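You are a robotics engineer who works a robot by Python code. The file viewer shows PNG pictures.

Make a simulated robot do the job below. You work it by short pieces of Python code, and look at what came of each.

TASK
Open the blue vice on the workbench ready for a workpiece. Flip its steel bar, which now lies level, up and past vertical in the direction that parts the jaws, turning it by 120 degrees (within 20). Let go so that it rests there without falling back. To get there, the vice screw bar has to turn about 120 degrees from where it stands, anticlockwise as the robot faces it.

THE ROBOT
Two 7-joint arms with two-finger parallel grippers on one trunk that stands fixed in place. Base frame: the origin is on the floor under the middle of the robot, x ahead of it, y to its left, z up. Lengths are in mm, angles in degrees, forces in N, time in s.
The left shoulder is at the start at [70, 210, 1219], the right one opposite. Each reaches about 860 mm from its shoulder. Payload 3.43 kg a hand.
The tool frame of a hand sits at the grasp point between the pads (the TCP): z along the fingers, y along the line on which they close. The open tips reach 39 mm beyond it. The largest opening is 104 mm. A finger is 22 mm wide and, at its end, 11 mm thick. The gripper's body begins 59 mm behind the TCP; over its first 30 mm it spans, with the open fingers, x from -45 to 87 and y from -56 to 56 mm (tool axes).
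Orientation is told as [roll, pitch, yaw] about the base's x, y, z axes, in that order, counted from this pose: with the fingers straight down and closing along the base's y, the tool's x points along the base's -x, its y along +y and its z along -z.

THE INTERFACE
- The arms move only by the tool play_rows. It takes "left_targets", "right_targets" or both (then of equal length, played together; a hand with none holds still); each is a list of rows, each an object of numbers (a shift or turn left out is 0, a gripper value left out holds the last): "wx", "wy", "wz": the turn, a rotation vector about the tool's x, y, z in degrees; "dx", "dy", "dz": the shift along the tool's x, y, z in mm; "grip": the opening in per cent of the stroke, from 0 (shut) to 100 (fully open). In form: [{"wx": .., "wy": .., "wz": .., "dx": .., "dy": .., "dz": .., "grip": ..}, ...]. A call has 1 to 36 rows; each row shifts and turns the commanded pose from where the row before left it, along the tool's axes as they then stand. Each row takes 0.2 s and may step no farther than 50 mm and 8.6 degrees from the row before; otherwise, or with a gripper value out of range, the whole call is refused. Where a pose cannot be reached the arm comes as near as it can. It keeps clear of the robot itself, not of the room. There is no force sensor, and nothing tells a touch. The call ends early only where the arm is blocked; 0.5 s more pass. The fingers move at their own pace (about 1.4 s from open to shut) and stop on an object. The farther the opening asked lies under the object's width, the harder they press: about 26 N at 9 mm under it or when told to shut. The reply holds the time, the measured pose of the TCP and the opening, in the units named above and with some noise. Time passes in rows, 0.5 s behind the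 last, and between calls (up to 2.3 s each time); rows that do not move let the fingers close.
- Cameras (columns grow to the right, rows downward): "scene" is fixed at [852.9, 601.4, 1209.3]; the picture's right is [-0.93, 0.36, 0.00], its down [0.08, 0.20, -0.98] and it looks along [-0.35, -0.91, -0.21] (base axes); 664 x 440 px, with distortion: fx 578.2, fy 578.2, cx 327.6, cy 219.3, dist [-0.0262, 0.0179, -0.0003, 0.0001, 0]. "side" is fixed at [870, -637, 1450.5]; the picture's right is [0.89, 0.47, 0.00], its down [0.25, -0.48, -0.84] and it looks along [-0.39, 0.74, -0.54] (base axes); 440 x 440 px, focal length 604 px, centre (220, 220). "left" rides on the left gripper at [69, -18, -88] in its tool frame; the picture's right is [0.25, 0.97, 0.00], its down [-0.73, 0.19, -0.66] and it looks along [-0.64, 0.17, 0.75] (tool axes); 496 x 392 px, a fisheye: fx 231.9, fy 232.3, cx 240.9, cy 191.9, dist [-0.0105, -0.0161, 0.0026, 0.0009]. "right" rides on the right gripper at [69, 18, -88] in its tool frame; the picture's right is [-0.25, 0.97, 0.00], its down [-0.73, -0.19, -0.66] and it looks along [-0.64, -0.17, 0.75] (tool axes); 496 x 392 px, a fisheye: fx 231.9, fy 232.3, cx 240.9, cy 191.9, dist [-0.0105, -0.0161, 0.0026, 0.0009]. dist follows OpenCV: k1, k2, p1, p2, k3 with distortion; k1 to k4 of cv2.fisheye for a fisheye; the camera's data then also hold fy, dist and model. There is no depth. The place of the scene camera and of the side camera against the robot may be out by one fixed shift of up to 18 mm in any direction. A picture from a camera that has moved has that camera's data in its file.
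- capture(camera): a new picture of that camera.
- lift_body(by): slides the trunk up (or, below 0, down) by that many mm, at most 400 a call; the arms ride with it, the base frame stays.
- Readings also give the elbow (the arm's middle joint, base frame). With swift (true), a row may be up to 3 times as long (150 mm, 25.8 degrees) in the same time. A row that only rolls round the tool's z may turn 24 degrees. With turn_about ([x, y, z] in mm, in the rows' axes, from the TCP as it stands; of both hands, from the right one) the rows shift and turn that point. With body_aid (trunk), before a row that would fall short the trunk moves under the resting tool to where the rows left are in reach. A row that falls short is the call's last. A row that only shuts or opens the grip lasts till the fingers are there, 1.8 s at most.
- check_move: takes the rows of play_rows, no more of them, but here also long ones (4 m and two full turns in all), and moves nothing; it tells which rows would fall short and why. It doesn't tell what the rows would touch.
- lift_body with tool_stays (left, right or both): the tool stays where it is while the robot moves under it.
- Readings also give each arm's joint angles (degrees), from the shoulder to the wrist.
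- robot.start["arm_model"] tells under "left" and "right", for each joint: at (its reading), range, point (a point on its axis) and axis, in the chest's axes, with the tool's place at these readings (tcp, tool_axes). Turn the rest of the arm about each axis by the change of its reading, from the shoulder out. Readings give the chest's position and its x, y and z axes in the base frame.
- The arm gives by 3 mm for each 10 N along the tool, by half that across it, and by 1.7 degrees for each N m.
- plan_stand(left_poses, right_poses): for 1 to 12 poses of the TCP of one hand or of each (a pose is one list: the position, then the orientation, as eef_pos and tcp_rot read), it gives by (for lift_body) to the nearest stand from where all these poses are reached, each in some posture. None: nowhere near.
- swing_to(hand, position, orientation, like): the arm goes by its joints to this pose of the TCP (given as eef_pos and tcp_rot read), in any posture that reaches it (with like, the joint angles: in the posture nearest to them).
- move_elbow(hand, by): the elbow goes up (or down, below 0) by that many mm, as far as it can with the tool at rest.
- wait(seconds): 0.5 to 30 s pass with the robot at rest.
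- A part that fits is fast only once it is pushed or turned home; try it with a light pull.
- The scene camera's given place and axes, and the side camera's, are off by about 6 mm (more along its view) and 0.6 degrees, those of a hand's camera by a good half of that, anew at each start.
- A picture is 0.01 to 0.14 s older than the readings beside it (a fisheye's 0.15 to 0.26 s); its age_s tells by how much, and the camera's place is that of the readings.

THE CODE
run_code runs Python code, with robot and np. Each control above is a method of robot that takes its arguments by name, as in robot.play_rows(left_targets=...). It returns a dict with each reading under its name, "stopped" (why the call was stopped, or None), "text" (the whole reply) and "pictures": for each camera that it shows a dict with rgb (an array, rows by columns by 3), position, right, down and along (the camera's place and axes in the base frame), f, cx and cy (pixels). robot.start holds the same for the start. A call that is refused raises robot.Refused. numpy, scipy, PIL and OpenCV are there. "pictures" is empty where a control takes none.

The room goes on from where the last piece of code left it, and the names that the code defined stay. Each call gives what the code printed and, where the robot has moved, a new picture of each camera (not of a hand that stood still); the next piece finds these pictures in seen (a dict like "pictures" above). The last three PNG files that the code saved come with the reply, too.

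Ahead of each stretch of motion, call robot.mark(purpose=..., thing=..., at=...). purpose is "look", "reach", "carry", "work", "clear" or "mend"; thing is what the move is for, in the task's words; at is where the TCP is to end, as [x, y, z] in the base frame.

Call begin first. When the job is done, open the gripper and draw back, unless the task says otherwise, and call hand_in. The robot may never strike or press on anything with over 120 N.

Request:
begin()

```text
The code runs in /workdir/runs/start0.
time: 0.0
left_eef_pos: [506.7, 167.4, 1165.5]
left_tcp_rot: [0.1, 0.1, -0.1]
left_opening: 103.9
left_joint angles: [131.1, 24.8, -112.7, 94.8, -83.7, 36.1, 154.5]
left_elbow: [330.5, 331.0, 1428.1]
right_eef_pos: [529.2, -317.5, 1165.3]
right_tcp_rot: [0.2, 0.1, -0.1]
right_opening: 103.7
right_joint angles: [-43.5, 146.1, 48.8, 84.3, -83.3, 37.8, 128.8]
right_elbow: [295.9, -387.4, 1430.6]
trunk travel left (down, up): [-714.0, 226.0]
chest position: [4.6, -0.7, 1220.3]
chest axes: [[1.0, -0.0004, -0.0042], [0.0004, 1.0, 0.0005], [0.0042, -0.0005, 1.0]]
at 0 s; pictures: scene, right, left, side
```

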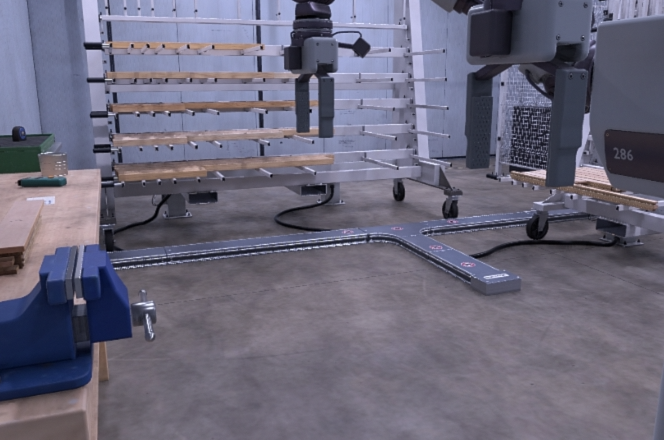

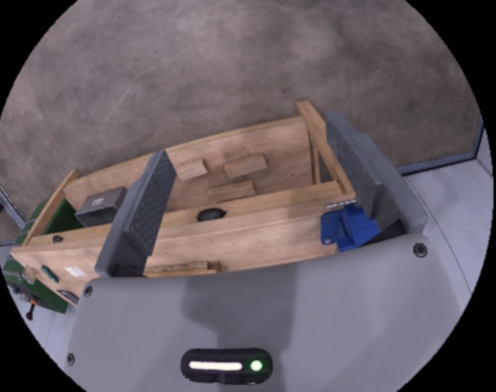

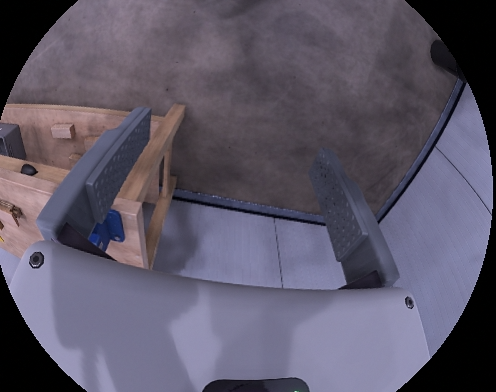

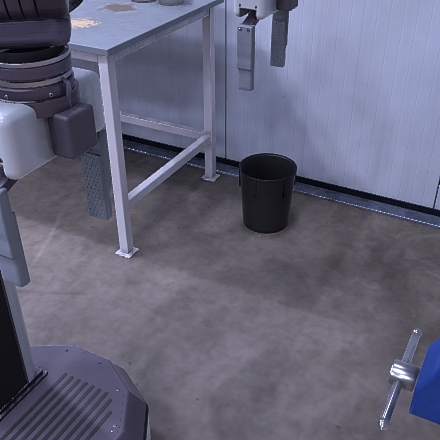

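```python
import cv2, json
from PIL import Image
S=robot.start
print(S.keys())
for k,p in S['pictures'].items():
    print(k,{a:(np.round(b,4).tolist() if not isinstance(b,str) else b) for a,b in p.items() if a!='rgb'})
print(S['arm_model'])
def crop(p,box,s,name):
    im=Image.fromarray(p['rgb']).crop(box); im=im.resize((im.width*s,im.height*s),Image.BICUBIC); im.save(name)
P={k:robot.capture(camera=k)['pictures'][k] for k in ['scene','side','right','left']}
crop(P['scene'],(0,230,180,410),5,'a.png')
crop(P['side'],(350,315,440,440),7,'b.png')
crop(P['right'],(300,180,400,270),9,'c.png')
```

```text
dict_keys(['stopped', 'text', 'time', 'left_eef_pos', 'left_tcp_rot', 'left_opening', 'left_joint angles', 'left_elbow', 'right_eef_pos', 'right_tcp_rot', 'right_opening', 'right_joint angles', 'right_elbow', 'trunk travel left (down, up)', 'chest position', 'chest axes', 'pictures', 'arm_model'])
scene {'position': [852.9, 601.4, 1209.3], 'right': [-0.9343, 0.3564, 0.0], 'down': [0.0762, 0.1997, -0.9769], 'along': [-0.3482, -0.9127, -0.2137], 'f': 578.2, 'cx': 327.6, 'cy': 219.3, 'fy': 578.2, 'dist': [-0.0262, 0.0179, -0.0003, 0.0001, 0.0], 'model': 'radial', 'age_s': 0.067}
right {'position': [460.8, -298.8, 1253.8], 'right': [0.2552, 0.9669, 0.0011], 'down': [0.7298, -0.1934, 0.6558], 'along': [0.6343, -0.1665, -0.755], 'f': 231.9, 'cx': 240.9, 'cy': 191.9, 'fy': 232.3, 'dist': [-0.0105, -0.0161, 0.0026, 0.0009], 'model': 'fisheye', 'age_s': 0.2}
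left {'position': [436.6, 151.1, 1254.4], 'right': [-0.2523, 0.9676, -0.0002], 'down': [0.7302, 0.1906, 0.6561], 'along': [0.6349, 0.1654, -0.7547], 'f': 231.9, 'cx': 240.9, 'cy': 191.9, 'fy': 232.3, 'dist': [-0.0105, -0.0161, 0.0026, 0.0009], 'model': 'fisheye', 'age_s': 0.259}
side {'position': [870.0, -637.0, 1450.5], 'right': [0.8852, 0.4652, 0.0], 'down': [0.2531, -0.4816, -0.8391], 'along': [-0.3904, 0.7427, -0.544], 'f': 604.4, 'cx': 220.0, 'cy': 220.0, 'age_s': 0.065}
{'left': {'at': [131.05, 24.76, -112.71, 94.81, -83.71, 36.07, 154.53], 'range': [[-66.0, 170.0], [-23.0, 147.0], [-147.0, 147.0], [2.0, 144.0], [-84.0, 84.0], [-115.0, 115.0], [-172.0, 172.0]], 'point': [[64.9, 139.5, 0.4], [64.9, 210.2, 0.4], [137.6, 254.8, 64.2], [323.7, 333.6, 212.1], [454.1, 150.0, 211.2], [494.8, 169.2, 150.2], [495.2, 169.2, 95.2]], 'axis': [[0.0, -1.0, 0.0005], [-0.6599, 0.0004, 0.7514], [-0.6823, -0.4191, -0.599], [0.4873, 0.3501, -0.8], [-0.7256, -0.3474, -0.594], [-0.4295, 0.903, -0.0034], [-0.0073, 0.0003, 1.0]], 'slides': [False, False, False, False, False, False, False], 'tcp': [496.3, 169.1, -49.2], 'tool_axes': [[-1.0, 0.0005, -0.0073], [0.0005, 1.0, -0.0003], [0.0073, -0.0003, -1.0]]}, 'right': {'at': [-43.54, 146.13, 48.78, 84.26, -83.3, 37.81, 128.76], 'range': [[-66.0, 170.0], [-23.0, 147.0], [-147.0, 147.0], [2.0, 144.0], [-84.0, 84.0], [-115.0, 115.0], [-172.0, 172.0]], 'point': [[64.9, -138.2, 0.6], [64.9, -208.9, 0.6], [125.6, -268.2, 65.0], [290.4, -387.7, 210.9], [488.2, -280.2, 210.3], [517.7, -316.4, 150.7], [518.1, -316.4, 95.7]], 'axis': [[0.0, -1.0, 0.0005], [-0.7277, 0.0004, 0.6859], [0.5695, -0.5569, 0.6046], [-0.2955, 0.5476, 0.7828], [0.4899, -0.6166, 0.6163], [0.7801, 0.6257, 0.0059], [0.0071, 0.0005, -1.0]], 'slides': [False, False, False, False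, False, False, False], 'tcp': [519.1, -316.3, -48.8], 'tool_axes': [[-1.0, 0.0005, -0.0071], [0.0005, 1.0, 0.0005], [0.0071, 0.0005, -1.0]]}}
at 0 s; pictures: a.png, b.png, c.png
```

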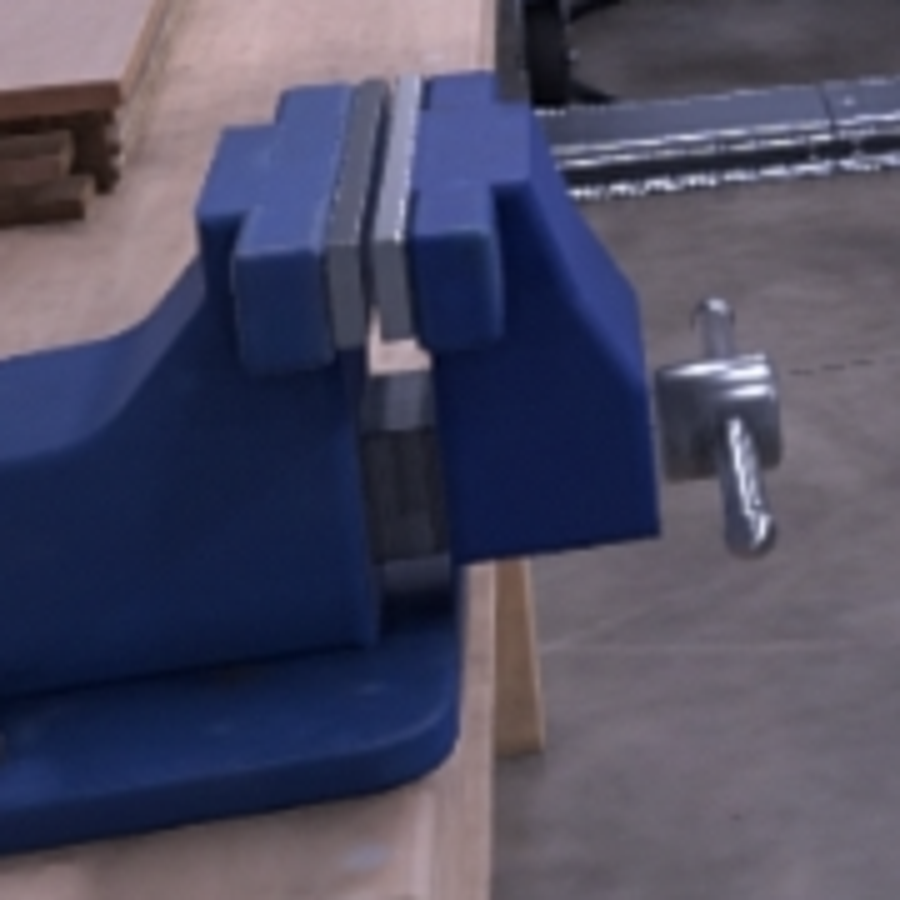

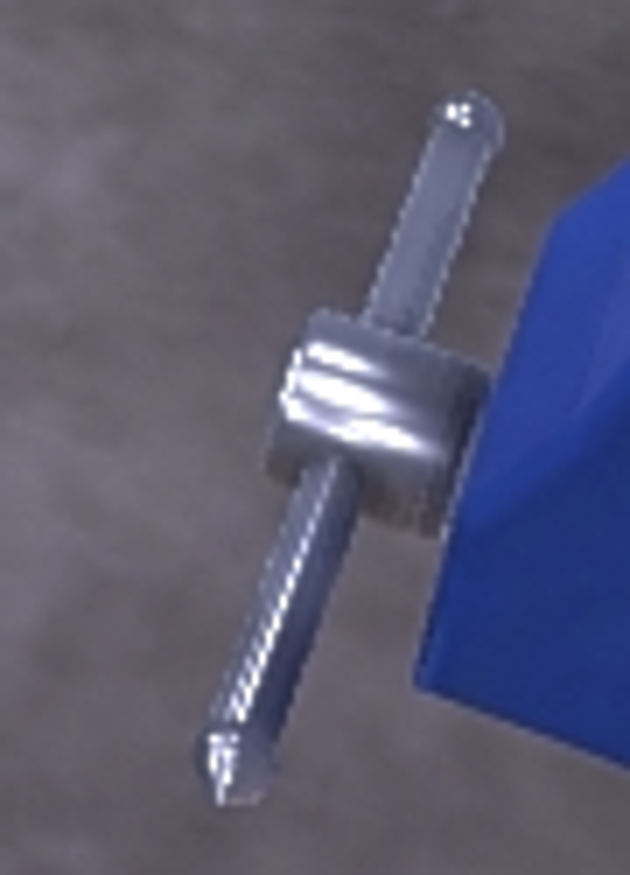

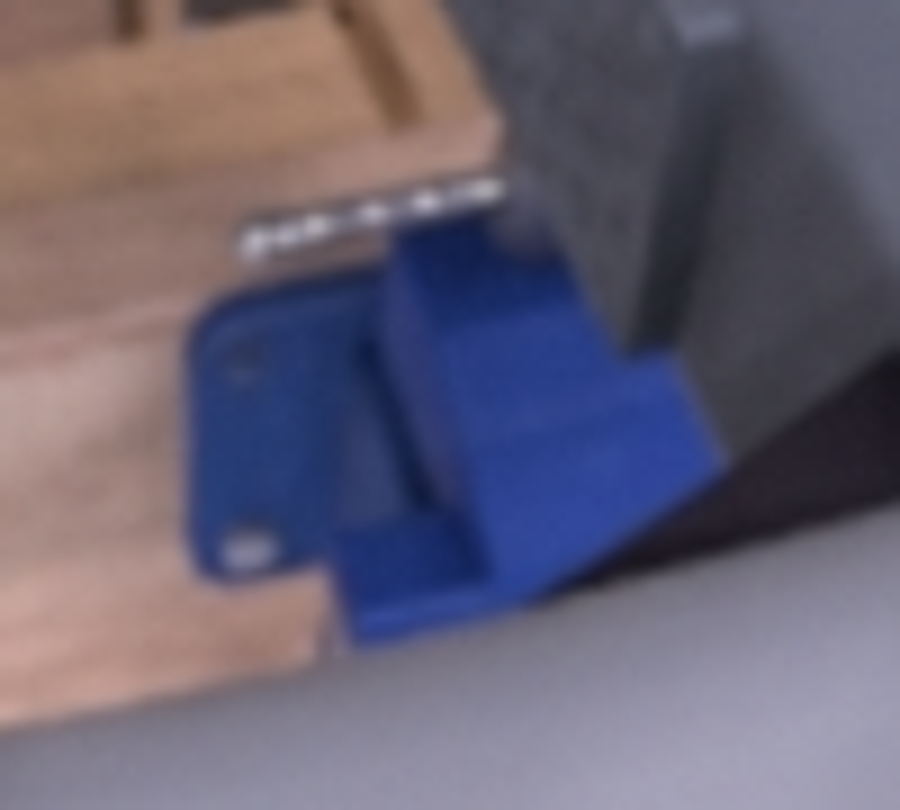

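```python
def ray(p,u,v):
    K=np.array([[p['f'],0,p['cx']],[0,p.get('fy',p['f']),p['cy']],[0,0,1.]])
    pt=np.array([[[u,v]]],float)
    if p.get('model')=='fisheye':
        x,y=cv2.fisheye.undistortPoints(pt,K,np.array(p['dist'],float))[0,0]
    elif 'dist' in p:
        x,y=cv2.undistortPoints(pt,K,np.array(p['dist'],float))[0,0]
    else:
        x,y=(u-p['cx'])/p['f'],(v-p['cy'])/p['f']
    d=x*np.array(p['right'])+y*np.array(p['down'])+np.array(p['along'])
    return np.array(p['position'],float),d/np.linalg.norm(d)
def proj(p,X):
    X=np.atleast_2d(np.array(X,float))-np.array(p['position'])
    c=np.stack([X@np.array(p['right']),X@np.array(p['down']),X@np.array(p['along'])],1)
    K=np.array([[p['f'],0,p['cx']],[0,p.get('fy',p['f']),p['cy']],[0,0,1.]])
    if p.get('model')=='fisheye':
        r=np.hypot(c[:,0],c[:,1]);th=np.arctan2(r,c[:,2]);k=p['dist']
        td=th*(1+k[0]*th**2+k[1]*th**4+k[2]*th**6+k[3]*th**8)
        return np.stack([K[0,0]*td*c[:,0]/r+K[0,2],K[1,1]*td*c[:,1]/r+K[1,2]],1)
    return cv2.projectPoints(c,np.zeros(3),np.zeros(3),K,np.array(p.get('dist',[0,0,0,0,0]),float))[0][:,0]
def tri(rs):
    A=np.zeros((3,3));b=np.zeros(3)
    for o,d in rs:
        M=np.eye(3)-np.outer(d,d);A+=M;b+=M@o
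    X=np.linalg.solve(A,b)
    return X,[round(float(np.linalg.norm(np.cross(X-o,d))),1) for o,d in rs]
for n,a,b in [('+y',(149.5,336.1),(416.2,331.9)),('-y',(142.1,292.9),(383.4,423.8)),('hub',(145.5,313),(401,372.5))]:
    print(n,tri([ray(P['scene'],*a),ray(P['side'],*b)]))
X,_=tri([ray(P['scene'],142.1,292.9),ray(P['side'],383.4,423.8)])
print(proj(P['right'],X), 300+252/9,180+243/9)
print(tri([ray(P['scene'],142.1,292.9),ray(P['side'],383.4,423.8),ray(P['right'],327.5,206.5)]))
crop(P['left'],(50,170,170,290),7,'a.png')
crop(P['scene'],(0,0,664,440),2,'b.png')
crop(P['side'],(0,0,440,440),2,'c.png')
```

```text
+y (array([826.33605768, -46.56662777, 937.49840596]), [2.4, 2.4])
-y (array([ 825.97536928, -199.52090717,  938.45204747]), [3.3, 3.3])
hub (array([ 825.83262745, -121.02174836,  938.0034144 ]), [2.5, 2.5])
[[332.05201241 211.48258841]] 328.0 207.0
(array([ 823.58850412, -203.43555554,  934.37961188]), [3.1, 7.8, 8.3])
at 0 s; pictures: a.png, b.png, c.png
```

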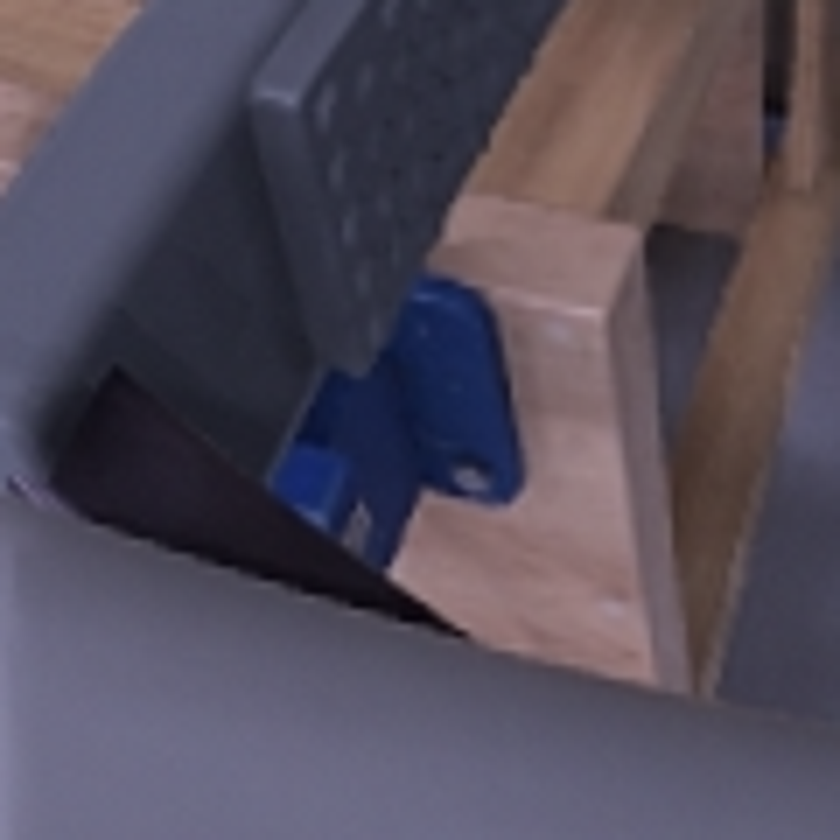

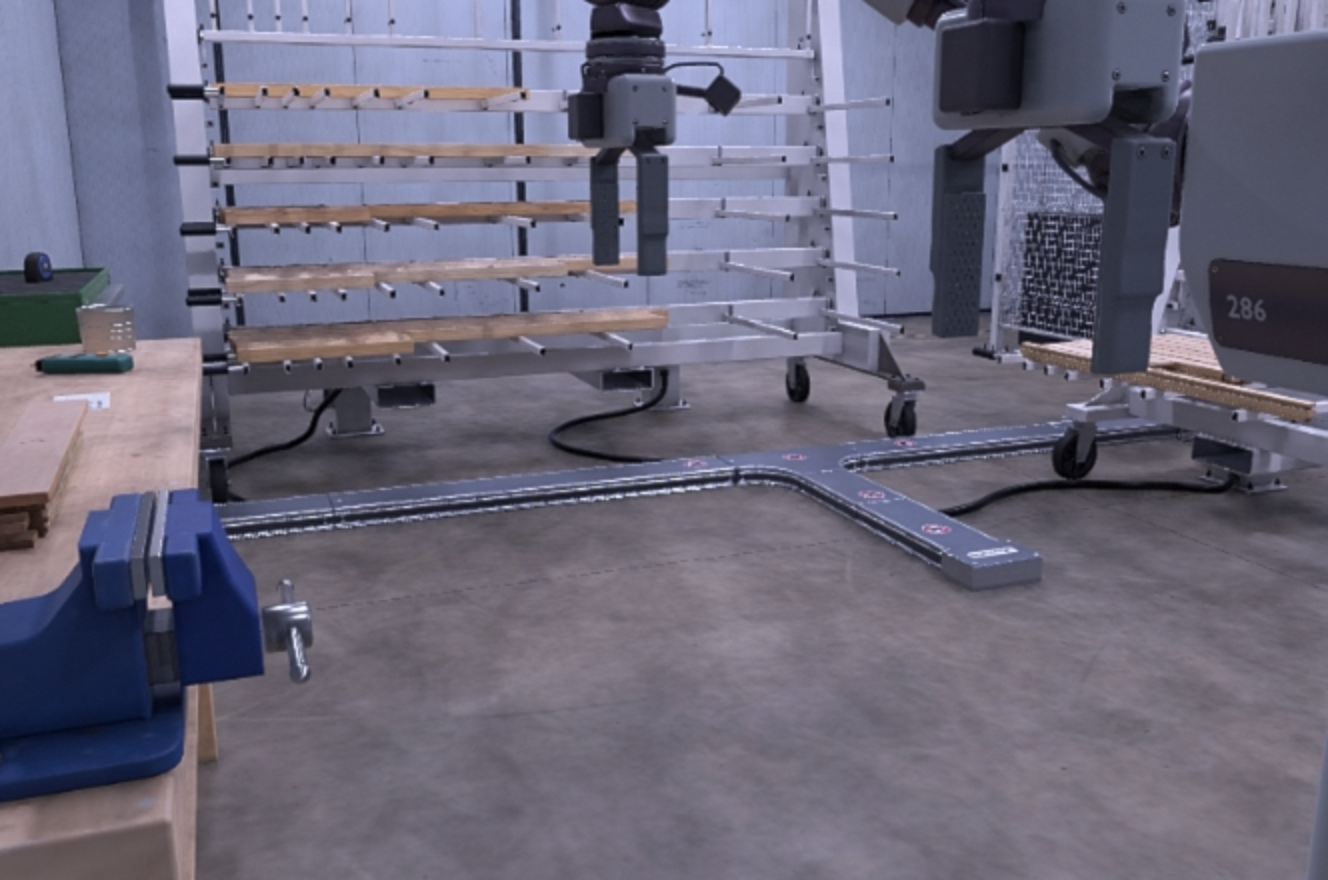

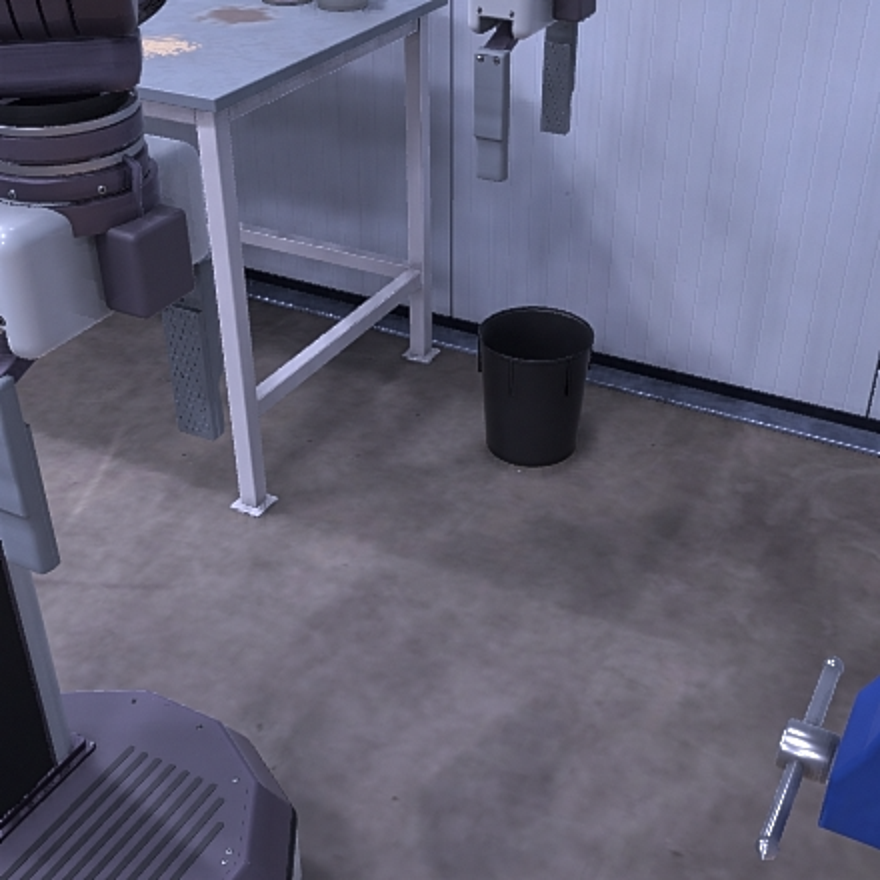

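```python
from scipy.spatial.transform import Rotation as Rot, Slerp
from scipy.optimize import least_squares
R0=np.diag([-1.,1,-1])
def rpy2R(r): return Rot.from_euler('xyz',r,degrees=True).as_matrix()@R0
def R2rpy(R): return Rot.from_matrix(R@R0.T).as_euler('xyz',degrees=True)
AM=S['arm_model']
def fk(h,q,cp=None,ca=None):
    m=AM[h];R=np.eye(3);t=np.zeros(3);pts=[]
    for i in range(7):
        a=np.array(m['axis'][i]);a=a/np.linalg.norm(a);p=np.array(m['point'][i])
        pts.append(R@p+t)
        Ri=Rot.from_rotvec(a*np.radians(q[i]-m['at'][i])).as_matrix()
        t=R@(p-Ri@p)+t;R=R@Ri
    cp=np.array(S['chest position'] if cp is None else cp);C=np.array(S['chest axes'] if ca is None else ca).T
    return C@(R@np.array(m['tcp'])+t)+cp, C@R@np.array(m['tool_axes']).T,[C@p+cp for p in pts]
print(fk('right',S['right_joint angles'])[:2])
def ik(h,p,R,q0,w=0.02,cp=None):
    rg=np.array(AM[h]['range'])
    def f(q):
        a,b,_=fk(h,q,cp)
        return np.r_[a-p,5*np.degrees(Rot.from_matrix(b@R.T).as_rotvec()),w*(q-q0)]
    r=least_squares(f,np.clip(q0,rg[:,0]+1.1,rg[:,1]-1.1),bounds=(rg[:,0]+1,rg[:,1]-1))
    return r.x,np.linalg.norm(r.fun[:6])
H=np.array([826,-123,938.]);rad=52
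def pose(th,sg,back=27,H=H):
    Rr=Rot.from_rotvec([-np.radians(th),0,0]).as_matrix()
    Rg=np.array([[0,sg,0],[0,0,sg],[1,0,0]],float).T
    return H+Rr@np.array([-back,-rad,0]),Rr@Rg
for h in ['right','left']:
  for sg in (1,-1):
    q=np.array(S[h+'_joint angles']);p0=np.array(S[h+'_eef_pos']);Ra=rpy2R(S[h+'_tcp_rot'])
    p1,R1=pose(0,sg,100);sl=Slerp([0,1],Rot.from_matrix([Ra,R1]))
    print(h,sg,R2rpy(R1))
    for s in np.linspace(0,1,11)[1:]:
        q,e=ik(h,p0+(p1-p0)*s,sl(s).as_matrix(),q)
    print(' pre',q.round(),round(e,1),fk(h,q)[2][3].round())
    for th in range(0,121,20):
        q,e=ik(h,*pose(th,sg),q);print('  ',th,q.round(),round(e,1),fk(h,q)[2][3].round())
```

```text
(array([ 523.28123628, -317.17751557, 1169.40315222]), array([[-1.00002731,  0.00120298,  0.00351994],
       [ 0.0012059 ,  0.99999896,  0.00123705],
       [-0.0035189 ,  0.0012394 , -1.00002731]]))
right 1 [ 90.   0. -90.]
 pre [-65. 146.  11. 119.  59. -58. 171.] 197.9 [ 352. -403. 1319.]
   0 [-65. 146.  14. 113.  54. -56. 171.] 239.3 [ 352. -402. 1320.]
   20 [-65. 146.  19. 106.  36. -50. 171.] 195.9 [ 353. -400. 1321.]
   40 [-65. 146.  27. 101.  17. -46. 171.] 169.1 [ 355. -397. 1324.]
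   60 [-65. 146.  31. 101.  12. -46. 156.] 166.5 [ 355. -395. 1325.]
   80 [-65. 146.  33. 101.  10. -46. 135.] 170.1 [ 355. -395. 1326.]
   100 [-65. 146.  34. 102.   9. -47. 115.] 178.4 [ 355. -394. 1326.]
   120 [-65. 146.  35. 103.   9. -46.  95.] 190.2 [ 356. -394. 1327.]
right -1 [-90.   0.  90.]
 pre [-65. 146.  24. 108.  18. -53.  34.] 156.3 [ 354. -398. 1323.]
   0 [-65. 146.  26. 100.  14. -45.  37.] 185.3 [ 354. -397. 1323.]
   20 [-65. 146.  27. 100.  13. -45.  17.] 174.7 [ 355. -397. 1324.]
   40 [-65. 146.  29. 100.  13. -46.  -4.] 168.1 [ 355. -396. 1324.]
   60 [-65. 146.  31. 101.  12. -46. -24.] 166.5 [ 355. -395. 1325.]
   80 [-65. 146.  33. 101.  10. -46. -45.] 170.1 [ 355. -395. 1326.]
   100 [-65. 146.  34. 102.   9. -47. -65.] 178.5 [ 355. -394. 1326.]
   120 [-65. 146.  35. 103.   9. -46. -85.] 190.3 [ 356. -394. 1327.]
left 1 [ 90.   0. -90.]
 pre [  66.  -22. -123.   32.   18.  -60.   15.] 16.2 [ 355.   53. 1076.]
   0 [  68.  -22. -122.   23.   11.  -47.   21.] 56.1 [ 360.   52. 1086.]
   20 [  69.  -22. -120.   23.   10.  -47.   40.] 48.4 [ 363.   52. 1093.]
   40 [  70.  -22. -120.   23.   10.  -47.   60.] 38.4 [ 365.   52. 1099.]
   60 [  71.  -22. -120.   22.    9.  -47.   81.] 27.1 [ 367.   52. 1102.]
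   80 [  71.  -22. -121.   20.    8.  -46.  103.] 16.1 [ 367.   52. 1103.]
   100 [  71.  -22. -124.   18.    6.  -45.  126.] 6.7 [ 366.   53. 1100.]
   120 [  70.  -22. -126.   15.    5.  -44.  150.] 0.5 [ 364.   54. 1093.]
left -1 [-90.   0.  90.]
 pre [  60.  -22. -110.   28.   34.  -51.  171.] 20.5 [ 339.   50. 1050.]
   0 [  62.  -22. -101.   20.   27.  -38.  171.] 60.6 [ 347.   49. 1065.]
   20 [ 59. -22. -84.  22.  34. -31. 171.] 58.2 [ 344.   48. 1061.]
   40 [ 56. -22. -65.  27.  38. -22. 171.] 54.3 [ 341.   51. 1052.]
   60 [ 51. -22. -46.  34.  36. -13. 171.] 51.1 [ 333.   56. 1036.]
   80 [ 45. -22. -29.  45.  29.  -8. 171.] 56.4 [ 317.   63. 1010.]
   100 [ 40. -22. -12.  53.  15.  -4. 171.] 84.5 [301.  70. 988.]
   120 [ 62. -22.  51.   3. -17.  27. 148.] 55.1 [ 377.   98. 1079.]
at 0 s; pictures: none, as the robot has not moved
```

```python
for h,sg in [('right',-1),('left',1)]:
  for dz in (-100,-200,-250,-300,-350,-400):
    cp=np.array(S['chest position'])+[0,0,dz]
    q=np.array(S[h+'_joint angles']);p0=np.array(S[h+'_eef_pos'])+[0,0,dz];Ra=rpy2R(S[h+'_tcp_rot'])
    p1,R1=pose(0,sg,100);sl=Slerp([0,1],Rot.from_matrix([Ra,R1]))
    print(h,sg,dz);em=0
    for s in np.linspace(0,1,11)[1:]:
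        q,e=ik(h,p0+(p1-p0)*s,sl(s).as_matrix(),q,cp=cp);em=max(e,em)
    print('   pre',q.round(),round(em,1),fk(h,q,cp)[2][3].round())
    for th in range(0,121,20):
        q,e=ik(h,*pose(th,sg),q,cp=cp)
        if th%60==0:print('    ',th,q.round(),round(e,1),fk(h,q,cp)[2][3].round())
ps=[list(pose(t,-1)[0])+list(R2rpy(pose(t,-1)[1])) for t in (0,30,60,89,120)]
print(robot.plan_stand(right_poses=ps)['text'])
```

```text
right -1 -100
   pre [-65. 146.  30. 107.  17. -57.  31.] 89.9 [ 355. -396. 1225.]
     0 [-65. 146.  33.  98.  12. -47.  35.] 122.4 [ 355. -395. 1226.]
     60 [-65. 146.  39.  98.   8. -48. -26.] 109.3 [ 356. -392. 1228.]
     120 [-65. 146.  43. 101.   5. -48. -87.] 136.5 [ 356. -391. 1230.]
right -1 -200
   pre [-65. 146.  40. 105.  11. -60.  29.] 31.7 [ 356. -392. 1129.]
     0 [-65. 146.  42.  94.   6. -47.  33.] 69.8 [ 356. -391. 1130.]
     60 [-65. 146.  50.  94.  -0. -48. -28.] 65.3 [ 356. -389. 1133.]
     120 [-65. 146.  54.  98.  -3. -48. -88.] 96.2 [ 356. -388. 1135.]
right -1 -250
   pre [-65. 146.  48. 103.   3. -61.  31.] 24.0 [ 356. -390. 1082.]
     0 [-65. 146.  49.  92.   1. -47.  32.] 49.2 [ 356. -389. 1082.]
     60 [-65. 146.  57.  92.  -6. -46. -29.] 50.3 [ 356. -387. 1086.]
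     120 [-65. 146.  60.  96.  -8. -47. -89.] 82.9 [ 356. -386. 1088.]
right -1 -300
   pre [-62. 146.  55. 102. -12. -59.  39.] 26.4 [ 349. -388. 1051.]
     0 [-65. 146.  56.  89.  -5. -45.  31.] 33.9 [ 356. -387. 1036.]
     60 [-65. 146.  65.  89. -12. -45. -30.] 41.4 [ 356. -385. 1040.]
     120 [-65. 146.  67.  93. -13. -46. -90.] 74.9 [ 355. -385. 1041.]
right -1 -350
   pre [-61. 144.  65. 101. -23. -55.  40.] 29.4 [ 341. -394. 1009.]
     0 [-65. 146.  65.  87. -12. -43.  30.] 25.1 [ 356. -386.  990.]
     60 [-65. 146.  74.  86. -19. -42. -32.] 38.9 [ 355. -384.  994.]
     120 [-65. 146.  75.  91. -18. -44. -92.] 72.5 [ 354. -384.  995.]
right -1 -400
   pre [-63. 143.  78.  97. -34. -52.  38.] 33.0 [ 341. -398.  954.]
     0 [-65. 146.  74.  83. -19. -41.  27.] 23.1 [ 355. -384.  944.]
     60 [-65. 146.  82.  83. -24. -40. -36.] 42.7 [ 353. -383.  948.]
     120 [-65. 146.  82.  88. -22. -42. -95.] 75.8 [ 353. -383.  948.]
left 1 -100
   pre [  84.  -22. -121.   46.  -15.  -67.   43.] 3.1 [ 386.   52. 1071.]
     0 [  75.  -22. -111.   26.    9.  -49.   13.] 27.7 [ 375.   50. 1030.]
     60 [  79.  -22. -107.   25.    7.  -49.   71.] 2.8 [ 380.   49. 1049.]
     120 [ 71. -11. -88.  40.  29. -47.  96.] 0.0 [ 393.  110. 1009.]
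left 1 -200
   pre [  98.  -22. -115.   52.  -39.  -63.   60.] 0.4 [ 387.   51. 1050.]
     0 [  83.  -22. -100.   29.    5.  -51.    6.] 11.0 [385.  49. 979.]
     60 [ 84. -18. -88.  35.  11. -53.  50.] 0.0 [396.  71. 986.]
     120 [ 73. -11. -69.  48.  31. -49.  74.] 0.0 [400. 111. 932.]
left 1 -250
   pre [ 103.  -22. -112.   52.  -45.  -60.   63.] 0.0 [ 382.   50. 1033.]
     0 [ 87. -22. -94.  30.   2. -51.   2.] 7.3 [387.  48. 954.]
     60 [ 85. -19. -77.  35.  14. -52.  37.] 0.0 [395.  67. 950.]
     120 [ 74. -15. -57.  49.  32. -47.  61.] 0.0 [398.  94. 894.]
left 1 -300
   pre [ 109.  -22. -110.   51.  -48.  -56.   63.] 0.0 [ 375.   50. 1012.]
     0 [ 92. -22. -88.  30.  -1. -51.  -1.] 6.8 [387.  48. 930.]
     60 [ 92. -19. -76.  34.   5. -53.  43.] 0.0 [396.  67. 937.]
     120 [ 80. -14. -58.  49.  26. -52.  66.] 0.0 [406. 100. 880.]
left 1 -350
   pre [ 113.  -22. -106.   48.  -49.  -52.   60.] 0.0 [366.  49. 987.]
     0 [ 96. -22. -82.  29.  -4. -51.  -4.] 9.6 [386.  48. 905.]
     60 [ 97. -22. -70.  28.   1. -50.  41.] 0.0 [386.  52. 918.]
     120 [ 85. -16. -52.  45.  23. -53.  64.] 0.0 [405.  89. 860.]
left 1 -400
   pre [ 116.  -22. -101.   44.  -49.  -49.   53.] 0.1 [358.  49. 954.]
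     0 [100. -22. -76.  28.  -6. -50.  -8.] 15.5 [382.  49. 880.]
     60 [103. -22. -69.  24.  -7. -48.  46.] 7.8 [377.  50. 904.]
     120 [ 92. -17. -50.  40.  15. -54.  70.] 0.0 [402.  86. 853.]
by: -200.0
at 0 s; pictures: scene, side
```

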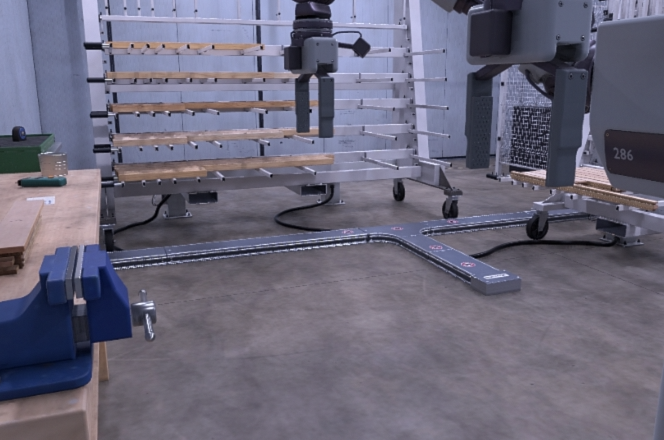

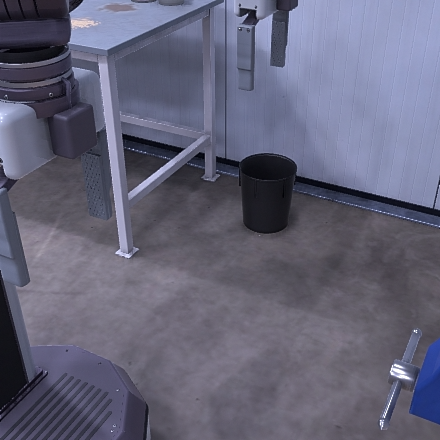

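```python
rng=np.random.default_rng(0)
rg=np.array(AM['right']['range']);qs=np.array(S['right_joint angles'])
for dz in (0,-100,-200,-280):
  cp=np.array(S['chest position'])+[0,0,dz]
  for sg in (-1,1):
    out=[]
    for i in range(25):
        q0=rng.uniform(rg[:,0],rg[:,1])
        q,e=ik('right',*pose(0,sg,100),q0,w=0.005,cp=cp)
        if e>1: continue
        qq=q.copy();mar=np.min(np.minimum(q-rg[:,0],rg[:,1]-q));em=0
        for th in range(0,121,20):
            qq,e=ik('right',*pose(th,sg),qq,cp=cp);em=max(em,e);mar=min(mar,np.min(np.minimum(qq-rg[:,0],rg[:,1]-qq)))
        # joint-line path of the tool
        T=np.array([fk('right',qs+(q-qs)*s,cp)[0] for s in np.linspace(0,1,15)])
        d=T[-1]-T[0];d/=np.linalg.norm(d);dev=np.linalg.norm(np.cross(T-T[0],d),axis=1).max()
        out.append((round(em,1),round(mar),round(dev),q.round().tolist(),qq.round().tolist(),fk('right',q,cp)[2][3].round().tolist()))
    out.sort(key=lambda o:(o[0]>1,o[2]))
    print(dz,sg)
    for o in out[:5]:print('  ',o)
```

```text
0 -1
   (np.float64(0.0), 1, 322, [22.0, -9.0, 7.0, 81.0, -3.0, -12.0, -101.0], [49.0, 9.0, -59.0, 59.0, 33.0, -24.0, -171.0], [229.0, -156.0, 906.0])
   (np.float64(0.0), 1, 322, [22.0, -9.0, 6.0, 81.0, -2.0, -12.0, -100.0], [49.0, 9.0, -59.0, 59.0, 33.0, -24.0, -171.0], [228.0, -160.0, 905.0])
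   (np.float64(0.0), 1, 326, [26.0, -21.0, 28.0, 80.0, -17.0, -15.0, -116.0], [49.0, 9.0, -59.0, 59.0, 33.0, -24.0, -171.0], [239.0, -96.0, 928.0])
   (np.float64(0.0), 6, 327, [23.0, 5.0, -16.0, 80.0, 13.0, -14.0, -83.0], [51.0, 11.0, -65.0, 58.0, 34.0, -26.0, -166.0], [235.0, -231.0, 905.0])
   (np.float64(0.0), 8, 328, [23.0, 6.0, -18.0, 80.0, 15.0, -14.0, -81.0], [52.0, 11.0, -67.0, 58.0, 35.0, -27.0, -164.0], [236.0, -238.0, 907.0])
0 1
   (np.float64(0.0), 11, 322, [22.0, -12.0, 12.0, 81.0, -6.0, -13.0, 76.0], [42.0, 3.0, -38.0, 60.0, 27.0, -16.0, -9.0], [230.0, -142.0, 909.0])
   (np.float64(0.0), 14, 322, [22.0, -9.0, 7.0, 81.0, -3.0, -12.0, 80.0], [44.0, 4.0, -43.0, 60.0, 28.0, -18.0, -5.0], [228.0, -158.0, 906.0])
   (np.float64(0.0), 6, 324, [24.0, -17.0, 21.0, 81.0, -13.0, -14.0, 69.0], [40.0, -1.0, -29.0, 61.0, 23.0, -14.0, -16.0], [234.0, -116.0, 919.0])
   (np.float64(0.0), 1, 326, [26.0, -22.0, 30.0, 80.0, -19.0, -15.0, 62.0], [39.0, -5.0, -20.0, 61.0, 19.0, -12.0, -24.0], [241.0, -91.0, 932.0])
   (np.float64(0.0), 31, 337, [27.0, 14.0, -33.0, 80.0, 24.0, -17.0, 110.0], [58.0, 14.0, -81.0, 58.0, 37.0, -33.0, 28.0], [251.0, -279.0, 922.0])
-100 -1
   (np.float64(0.0), 1, 291, [26.0, -4.0, -3.0, 94.0, 5.0, -30.0, -95.0], [56.0, 14.0, -60.0, 72.0, 29.0, -39.0, -171.0], [253.0, -184.0, 816.0])
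   (np.float64(0.0), 11, 294, [28.0, 8.0, -19.0, 93.0, 15.0, -31.0, -82.0], [61.0, 17.0, -70.0, 72.0, 29.0, -42.0, -161.0], [262.0, -251.0, 823.0])
   (np.float64(0.0), 21, 298, [32.0, 16.0, -31.0, 93.0, 22.0, -33.0, -73.0], [67.0, 19.0, -81.0, 72.0, 29.0, -45.0, -151.0], [273.0, -292.0, 840.0])
   (np.float64(0.0), 29, 302, [35.0, 21.0, -39.0, 93.0, 26.0, -35.0, -66.0], [71.0, 20.0, -89.0, 72.0, 28.0, -48.0, -143.0], [283.0, -318.0, 856.0])
   (np.float64(0.0), 41, 315, [45.0, 29.0, -60.0, 92.0, 35.0, -39.0, -53.0], [81.0, 21.0, -106.0, 73.0, 24.0, -53.0, -124.0], [307.0, -362.0, 903.0])
-100 1
   (np.float64(0.0), 1, 291, [29.0, -22.0, 22.0, 93.0, -11.0, -30.0, 66.0], [45.0, 2.0, -30.0, 73.0, 23.0, -30.0, -19.0], [257.0, -87.0, 843.0])
   (np.float64(0.0), 1, 291, [29.0, -22.0, 22.0, 93.0, -11.0, -30.0, 66.0], [45.0, 2.0, -30.0, 73.0, 23.0, -30.0, -19.0], [257.0, -87.0, 843.0])
   (np.float64(0.0), 21, 291, [26.0, -2.0, -6.0, 94.0, 7.0, -30.0, 87.0], [55.0, 13.0, -57.0, 72.0, 29.0, -38.0, 7.0], [253.0, -195.0, 816.0])
   (np.float64(0.0), 28, 293, [28.0, 7.0, -18.0, 93.0, 14.0, -31.0, 97.0], [61.0, 17.0, -69.0, 72.0, 29.0, -42.0, 18.0], [261.0, -246.0, 822.0])
   (np.float64(0.0), 42, 307, [39.0, 25.0, -48.0, 92.0, 30.0, -37.0, 119.0], [75.0, 21.0, -96.0, 72.0, 27.0, -50.0, 45.0], [292.0, -338.0, 874.0])
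-200 -1
   (np.float64(0.0), 1, 261, [37.0, -22.0, 17.0, 101.0, -2.0, -45.0, -116.0], [63.0, 15.0, -54.0, 78.0, 20.0, -49.0, -171.0], [293.0, -85.0, 772.0])
   (np.float64(0.0), 1, 261, [37.0, -22.0, 17.0, 101.0, -2.0, -45.0, -116.0], [63.0, 15.0, -54.0, 78.0, 20.0, -49.0, -171.0], [293.0, -85.0, 772.0])
   (np.float64(0.0), 6, 262, [35.0, -5.0, -3.0, 101.0, 7.0, -45.0, -97.0], [65.0, 17.0, -58.0, 79.0, 19.0, -50.0, -166.0], [296.0, -178.0, 747.0])
   (np.float64(0.0), 18, 263, [36.0, 5.0, -14.0, 101.0, 12.0, -46.0, -86.0], [71.0, 20.0, -69.0, 79.0, 17.0, -52.0, -154.0], [301.0, -236.0, 751.0])
   (np.float64(0.0), 20, 264, [36.0, 7.0, -16.0, 101.0, 13.0, -46.0, -85.0], [72.0, 21.0, -70.0, 79.0, 17.0, -52.0, -152.0], [302.0, -243.0, 753.0])
-200 1
   (np.float64(0.0), 1, 261, [37.0, -22.0, 17.0, 101.0, -2.0, -45.0, 64.0], [57.0, 8.0, -39.0, 78.0, 21.0, -45.0, -9.0], [293.0, -85.0, 772.0])
   (np.float64(0.0), 32, 265, [38.0, 12.0, -23.0, 100.0, 16.0, -47.0, 102.0], [76.0, 22.0, -76.0, 79.0, 15.0, -53.0, 35.0], [307.0, -274.0, 762.0])
   (np.float64(0.0), 32, 265, [38.0, 12.0, -22.0, 100.0, 15.0, -47.0, 101.0], [75.0, 22.0, -75.0, 79.0, 15.0, -53.0, 34.0], [306.0, -271.0, 761.0])
   (np.float64(0.0), 35, 266, [40.0, 17.0, -28.0, 100.0, 18.0, -48.0, 107.0], [79.0, 23.0, -81.0, 79.0, 13.0, -54.0, 41.0], [311.0, -297.0, 773.0])
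   (np.float64(0.0), 37, 277, [53.0, 32.0, -55.0, 100.0, 25.0, -52.0, 130.0], [92.0, 23.0, -101.0, 79.0, 5.0, -56.0, 66.0], [331.0, -375.0, 844.0])
-280 -1
   (np.float64(0.0), 7, 256, [44.0, -12.0, 4.0, 102.0, 10.0, -55.0, -110.0], [71.0, 15.0, -51.0, 79.0, 9.0, -55.0, -165.0], [333.0, -136.0, 713.0])
   (np.float64(0.0), 13, 256, [44.0, -8.0, -1.0, 102.0, 11.0, -56.0, -104.0], [73.0, 17.0, -55.0, 79.0, 7.0, -56.0, -159.0], [335.0, -160.0, 708.0])
   (np.float64(0.0), 39, 257, [51.0, 21.0, -32.0, 102.0, 10.0, -59.0, -62.0], [90.0, 24.0, -81.0, 79.0, -7.0, -56.0, -123.0], [348.0, -322.0, 748.0])
   (np.float64(0.0), 42, 259, [58.0, 30.0, -45.0, 102.0, 9.0, -60.0, -46.0], [97.0, 24.0, -92.0, 79.0, -11.0, -55.0, -109.0], [351.0, -367.0, 790.0])
   (np.float64(0.0), 42, 259, [56.0, 28.0, -42.0, 102.0, 9.0, -60.0, -49.0], [96.0, 24.0, -90.0, 79.0, -10.0, -55.0, -112.0], [351.0, -359.0, 781.0])
-280 1
   (np.float64(0.0), 23, 255, [44.0, 2.0, -11.0, 102.0, 11.0, -57.0, 89.0], [79.0, 20.0, -63.0, 79.0, 2.0, -56.0, 33.0], [339.0, -216.0, 708.0])
   (np.float64(0.0), 19, 255, [44.0, -4.0, -5.0, 102.0, 11.0, -56.0, 81.0], [76.0, 19.0, -58.0, 79.0, 5.0, -56.0, 26.0], [337.0, -184.0, 706.0])
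   (np.float64(0.0), 24, 255, [45.0, 3.0, -11.0, 102.0, 11.0, -57.0, 90.0], [79.0, 20.0, -64.0, 79.0, 2.0, -56.0, 34.0], [340.0, -220.0, 709.0])
   (np.float64(0.0), 32, 255, [47.0, 12.0, -21.0, 102.0, 11.0, -58.0, 104.0], [85.0, 22.0, -73.0, 79.0, -2.0, -56.0, 46.0], [344.0, -274.0, 723.0])
   (np.float64(0.0), 35, 256, [48.0, 16.0, -25.0, 102.0, 11.0, -58.0, 110.0], [87.0, 23.0, -76.0, 79.0, -4.0, -56.0, 50.0], [345.0, -294.0, 731.0])
at 0 s; pictures: none, as the robot has not moved
```

```python
def gpose(th,H,rad=50,depth=25,al=12,back=0):
    a=np.radians(al)
    z=np.array([np.cos(a),-np.sin(a),0]);y=np.array([0,0,1.]);x=np.cross(y,z)
    Rg=np.array([x,y,z]).T
    Rr=Rot.from_rotvec([-np.radians(th),0,0]).as_matrix()
    return H+Rr@(np.array([0,-rad,0])-z*(depth+back)),Rr@Rg
def rows_from(p,R,poses,grips=None):
    rows=[]
    for i,(pn,Rn) in enumerate(poses):
        d=R.T@(pn-p);w=np.degrees(Rot.from_matrix(R.T@Rn).as_rotvec())
        r=dict(dx=float(d[0]),dy=float(d[1]),dz=float(d[2]),wx=float(w[0]),wy=float(w[1]),wz=float(w[2]))
        if grips is not None and grips[i] is not None:r['grip']=float(grips[i])
        rows.append(r);p,R=pn,Rn
    return rows
def line(p0,Ra,p1,R1,n,ease=True):
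    sl=Slerp([0,1],Rot.from_matrix([Ra,R1]));out=[]
    t=np.linspace(0,1,n+1)[1:]
    if ease:
        v=np.minimum(1,np.minimum(np.arange(1,n+1),np.arange(n,0,-1))/3.);t=np.cumsum(v)/v.sum();t[-1]=1
    return [(p0+(p1-p0)*s,sl(s).as_matrix()) for s in t]
p0=np.array(S['left_eef_pos']);Ra=rpy2R(S['left_tcp_rot'])
for dz in (-150,-200,-250):
  for al in (12,):
    Hs=H-[0,0,dz]
    ps=line(p0,Ra,*gpose(0,Hs,al=al,back=70),20)+[gpose(0,Hs,al=al,back=b) for b in (35,0)]+[gpose(t,Hs,al=al) for t in range(15,121,15)]+[gpose(120,Hs,al=al,back=b) for b in (40,80,120)]
    print(dz,al,robot.check_move(left_targets=rows_from(p0,Ra,ps))['text'])
    q=np.array(S['left_joint angles'])
    for i,(p,R) in enumerate(ps):
        q,e=ik('left',p,R,q)
        if i in(5,10,15,19,21,25,29,32):print('   ',i,q.round(),round(e,1))
```

```text
-150 12 every row is in reach
    5 [ 129.    5. -116.   94.  -77.   12.  150.] 0.0
    10 [ 125.  -12. -126.   89.  -71.  -14.  142.] 0.0
    15 [ 113.  -22. -135.   74.  -58.  -43.  116.] 0.0
    19 [ 104.  -22. -143.   63.  -28.  -55.   81.] 0.0
    21 [  88.  -22. -133.   30.   -7.  -39.   46.] 0.0
    25 [  81.  -18. -116.   29.   18.  -47.   71.] 0.0
    29 [ 74. -22. -98.  20.  34. -46. 105.] 0.0
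    32 [  75.  -14. -118.   57.   74.  -77.   76.] 0.0
-200 12 every row is in reach
    5 [ 131.    5. -116.   93.  -78.   14.  149.] 0.0
    10 [ 128.  -12. -125.   88.  -71.  -11.  140.] 0.0
    15 [ 119.  -22. -135.   76.  -57.  -38.  117.] 0.0
    19 [ 111.  -22. -141.   66.  -32.  -51.   85.] 0.0
    21 [  96.  -22. -135.   36.  -15.  -38.   56.] 0.0
    25 [  90.  -16. -118.   38.    7.  -52.   81.] 0.0
    29 [  81.  -16. -100.   34.   28.  -56.  107.] 0.0
    32 [  90.  -10. -123.   71.   50.  -90.  102.] 0.0
-250 12 every row is in reach
    5 [ 132.    5. -116.   92.  -78.   15.  148.] 0.0
    10 [ 131.  -11. -124.   87.  -71.   -8.  137.] 0.0
    15 [ 125.  -22. -136.   77.  -55.  -32.  117.] 0.0
    19 [ 118.  -22. -141.   68.  -34.  -46.   88.] 0.0
    21 [ 103.  -22. -135.   39.  -19.  -35.   60.] 0.0
    25 [  97.  -15. -116.   42.   -1.  -52.   86.] 0.0
    29 [ 87. -13. -98.  40.  21. -60. 111.] 0.0
    32 [  95.   -7. -115.   77.   34.  -90.  110.] 0.0
at 0 s; pictures: scene, side
```

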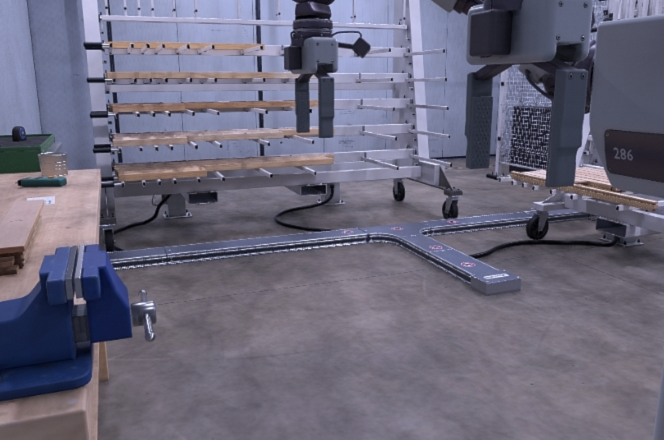

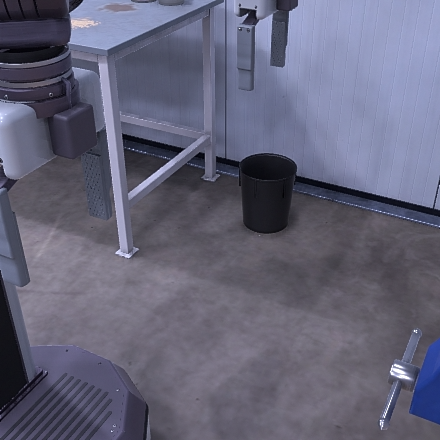

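```python
pp,Rp=gpose(0,H,back=70)
robot.mark(purpose="reach",thing="vice screw bar",at=pp.round().tolist())
r=robot.lift_body(by=-230);print(r['text'])
L1={k:robot.capture(camera=k)['pictures'][k] for k in ['scene','side','right','left']};r1=r
p0=np.array(r['left_eef_pos']);Ra=rpy2R(r['left_tcp_rot'])
ps=line(p0,Ra,pp,Rp,19)
rows=rows_from(p0,Ra,ps,[100-(100-40)*min(1,(i+1)/12) for i in range(19)])
c=robot.check_move(left_targets=rows)['text'];print(c)
if 'every row is in reach' in c:
    r=robot.play_rows(left_targets=rows);print(r['text']);print(pp,R2rpy(Rp))
```

```text
time: 3.4
left_eef_pos: [505.4, 167.9, 935.9]
left_tcp_rot: [0.2, 0.1, -0.1]
left_opening: 103.9
left_joint angles: [131.1, 24.7, -112.8, 94.6, -83.8, 36.2, 154.3]
left_elbow: [333.8, 331.8, 1202.2]
right_eef_pos: [529.1, -317.6, 935.9]
right_tcp_rot: [0.2, 0.1, 0.0]
right_opening: 103.7
right_joint angles: [-43.6, 146.3, 48.7, 84.0, -83.3, 38.0, 128.6]
right_elbow: [294.5, -386.8, 1196.8]
trunk travel left (down, up): [-484.0, 456.0]
chest position: [3.4, 0.6, 989.8]
chest axes: [[1.0, 0.0, -0.0041], [0.0, 1.0, 0.0005], [0.0041, -0.0005, 1.0]]
every row is in reach
time: 7.9
left_eef_pos: [732.5, -154.2, 938.4]
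left_tcp_rot: [90.1, -0.3, -101.7]
left_opening: 41.6
left_joint angles: [113.4, -18.5, -134.2, 68.8, -33.2, -51.6, 80.1]
left_elbow: [380.0, 76.5, 1105.6]
right_eef_pos: [528.6, -318.7, 934.5]
right_tcp_rot: [0.2, 0.1, 0.0]
right_opening: 103.7
right_joint angles: [-43.6, 146.2, 48.8, 84.3, -83.3, 37.8, 128.9]
right_elbow: [294.5, -386.8, 1196.8]
left joints allow a turn about the tool's z of: [10.0, -250.0]
trunk travel left (down, up): [-484.0, 456.0]
chest position: [4.3, -2.0, 989.5]
chest axes: [[1.0, 0.0, -0.0044], [0.0, 1.0, 0.002], [0.0044, -0.002, 1.0]]
[ 733.07597793 -153.24838937  938.        ] [  90.    0. -102.]
at 8 s; pictures: scene, right, left, side
```

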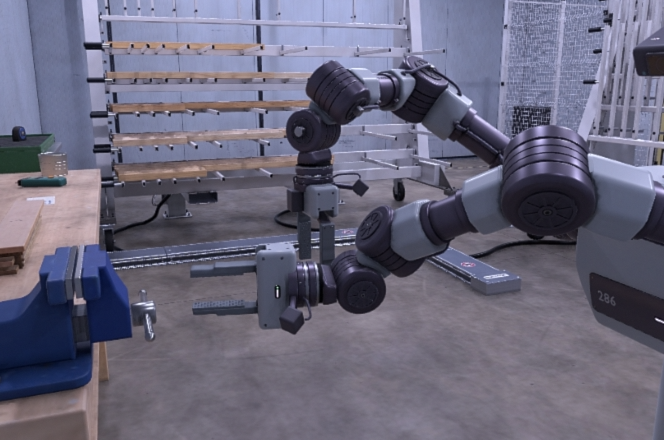

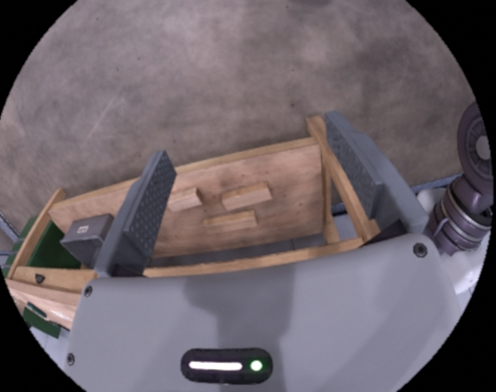

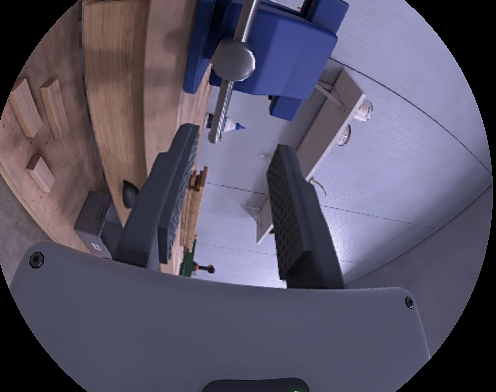

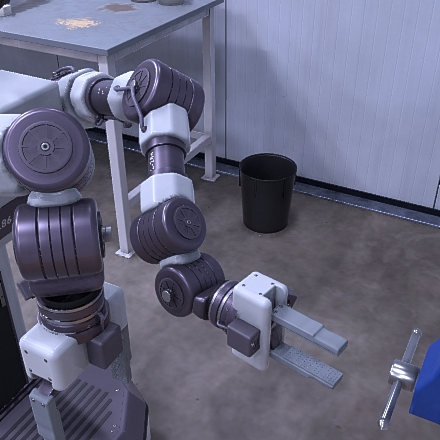

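```python
def avg(cam,n=4):
    ps=[robot.capture(camera=cam)['pictures'][cam] for _ in range(n)]
    p=dict(ps[-1]);p['rgb']=np.mean([q['rgb'].astype(float) for q in ps],0).round().astype(np.uint8)
    for k in('position','right','down','along'):p[k]=np.mean([q[k] for q in ps],0)
    return p
Q={k:avg(k) for k in['scene','side','left']};r2=r
def cropg(p,box,s,name,pts=(),g=0.75,step=10):
    im=(255*(p['rgb'][box[1]:box[3],box[0]:box[2]]/255.)**g).astype(np.uint8)
    im=cv2.resize(im,None,fx=s,fy=s,interpolation=cv2.INTER_CUBIC)
    f=lambda u,v:(int(round((u-box[0]+.5)*s)),int(round((v-box[1]+.5)*s)))
    for u in range(-(-box[0]//step)*step,box[2],step):
        x=f(u,0)[0];cv2.line(im,(x,0),(x,8),(255,255,0),1);cv2.putText(im,str(u),(x-12,20),0,.35,(255,255,0))
    for v in range(-(-box[1]//step)*step,box[3],step):
        y=f(0,v)[1];cv2.line(im,(0,y),(8,y),(255,255,0),1);cv2.putText(im,str(v),(10,y+4),0,.35,(255,255,0))
    for X in pts:
        cv2.circle(im,f(*proj(p,X)[0]),3,(255,0,0),-1)
    Image.fromarray(im).save(name)
pc=np.array(r['left_eef_pos']);Rc=rpy2R(r['left_tcp_rot'])
tips=[pc+Rc@np.array([x,y,39]) for x in(-11,11) for y in(-20.8,20.8)]
pts=tips+[H,H+[0,76.5,0],H-[0,76.5,0]]
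cropg(Q['scene'],(110,245,270,350),7,'a.png',pts)
cropg(Q['side'],(290,315,440,440),7,'b.png',pts)
cropg(Q['left'],(160,0,320,175),6,'c.png',pts)
for k in Q:print(k,proj(Q[k],pts).round(1).tolist())
```

```text
scene [[185.2, 308.7], [183.6, 280.1], [183.9, 314.7], [182.3, 285.3], [143.2, 312.9], [147.6, 336.1], [139.7, 293.7]]
side [[333.0, 397.4], [336.9, 371.1], [342.9, 385.7], [347.1, 359.5], [398.5, 372.8], [414.0, 330.7], [380.2, 422.7]]
left [[205.5, 152.0], [267.6, 165.5], [211.9, 121.3], [278.8, 137.1], [258.6, 56.9], [292.6, -36.5], [233.5, 134.4]]
at 8 s; pictures: a.png, b.png, c.png
```

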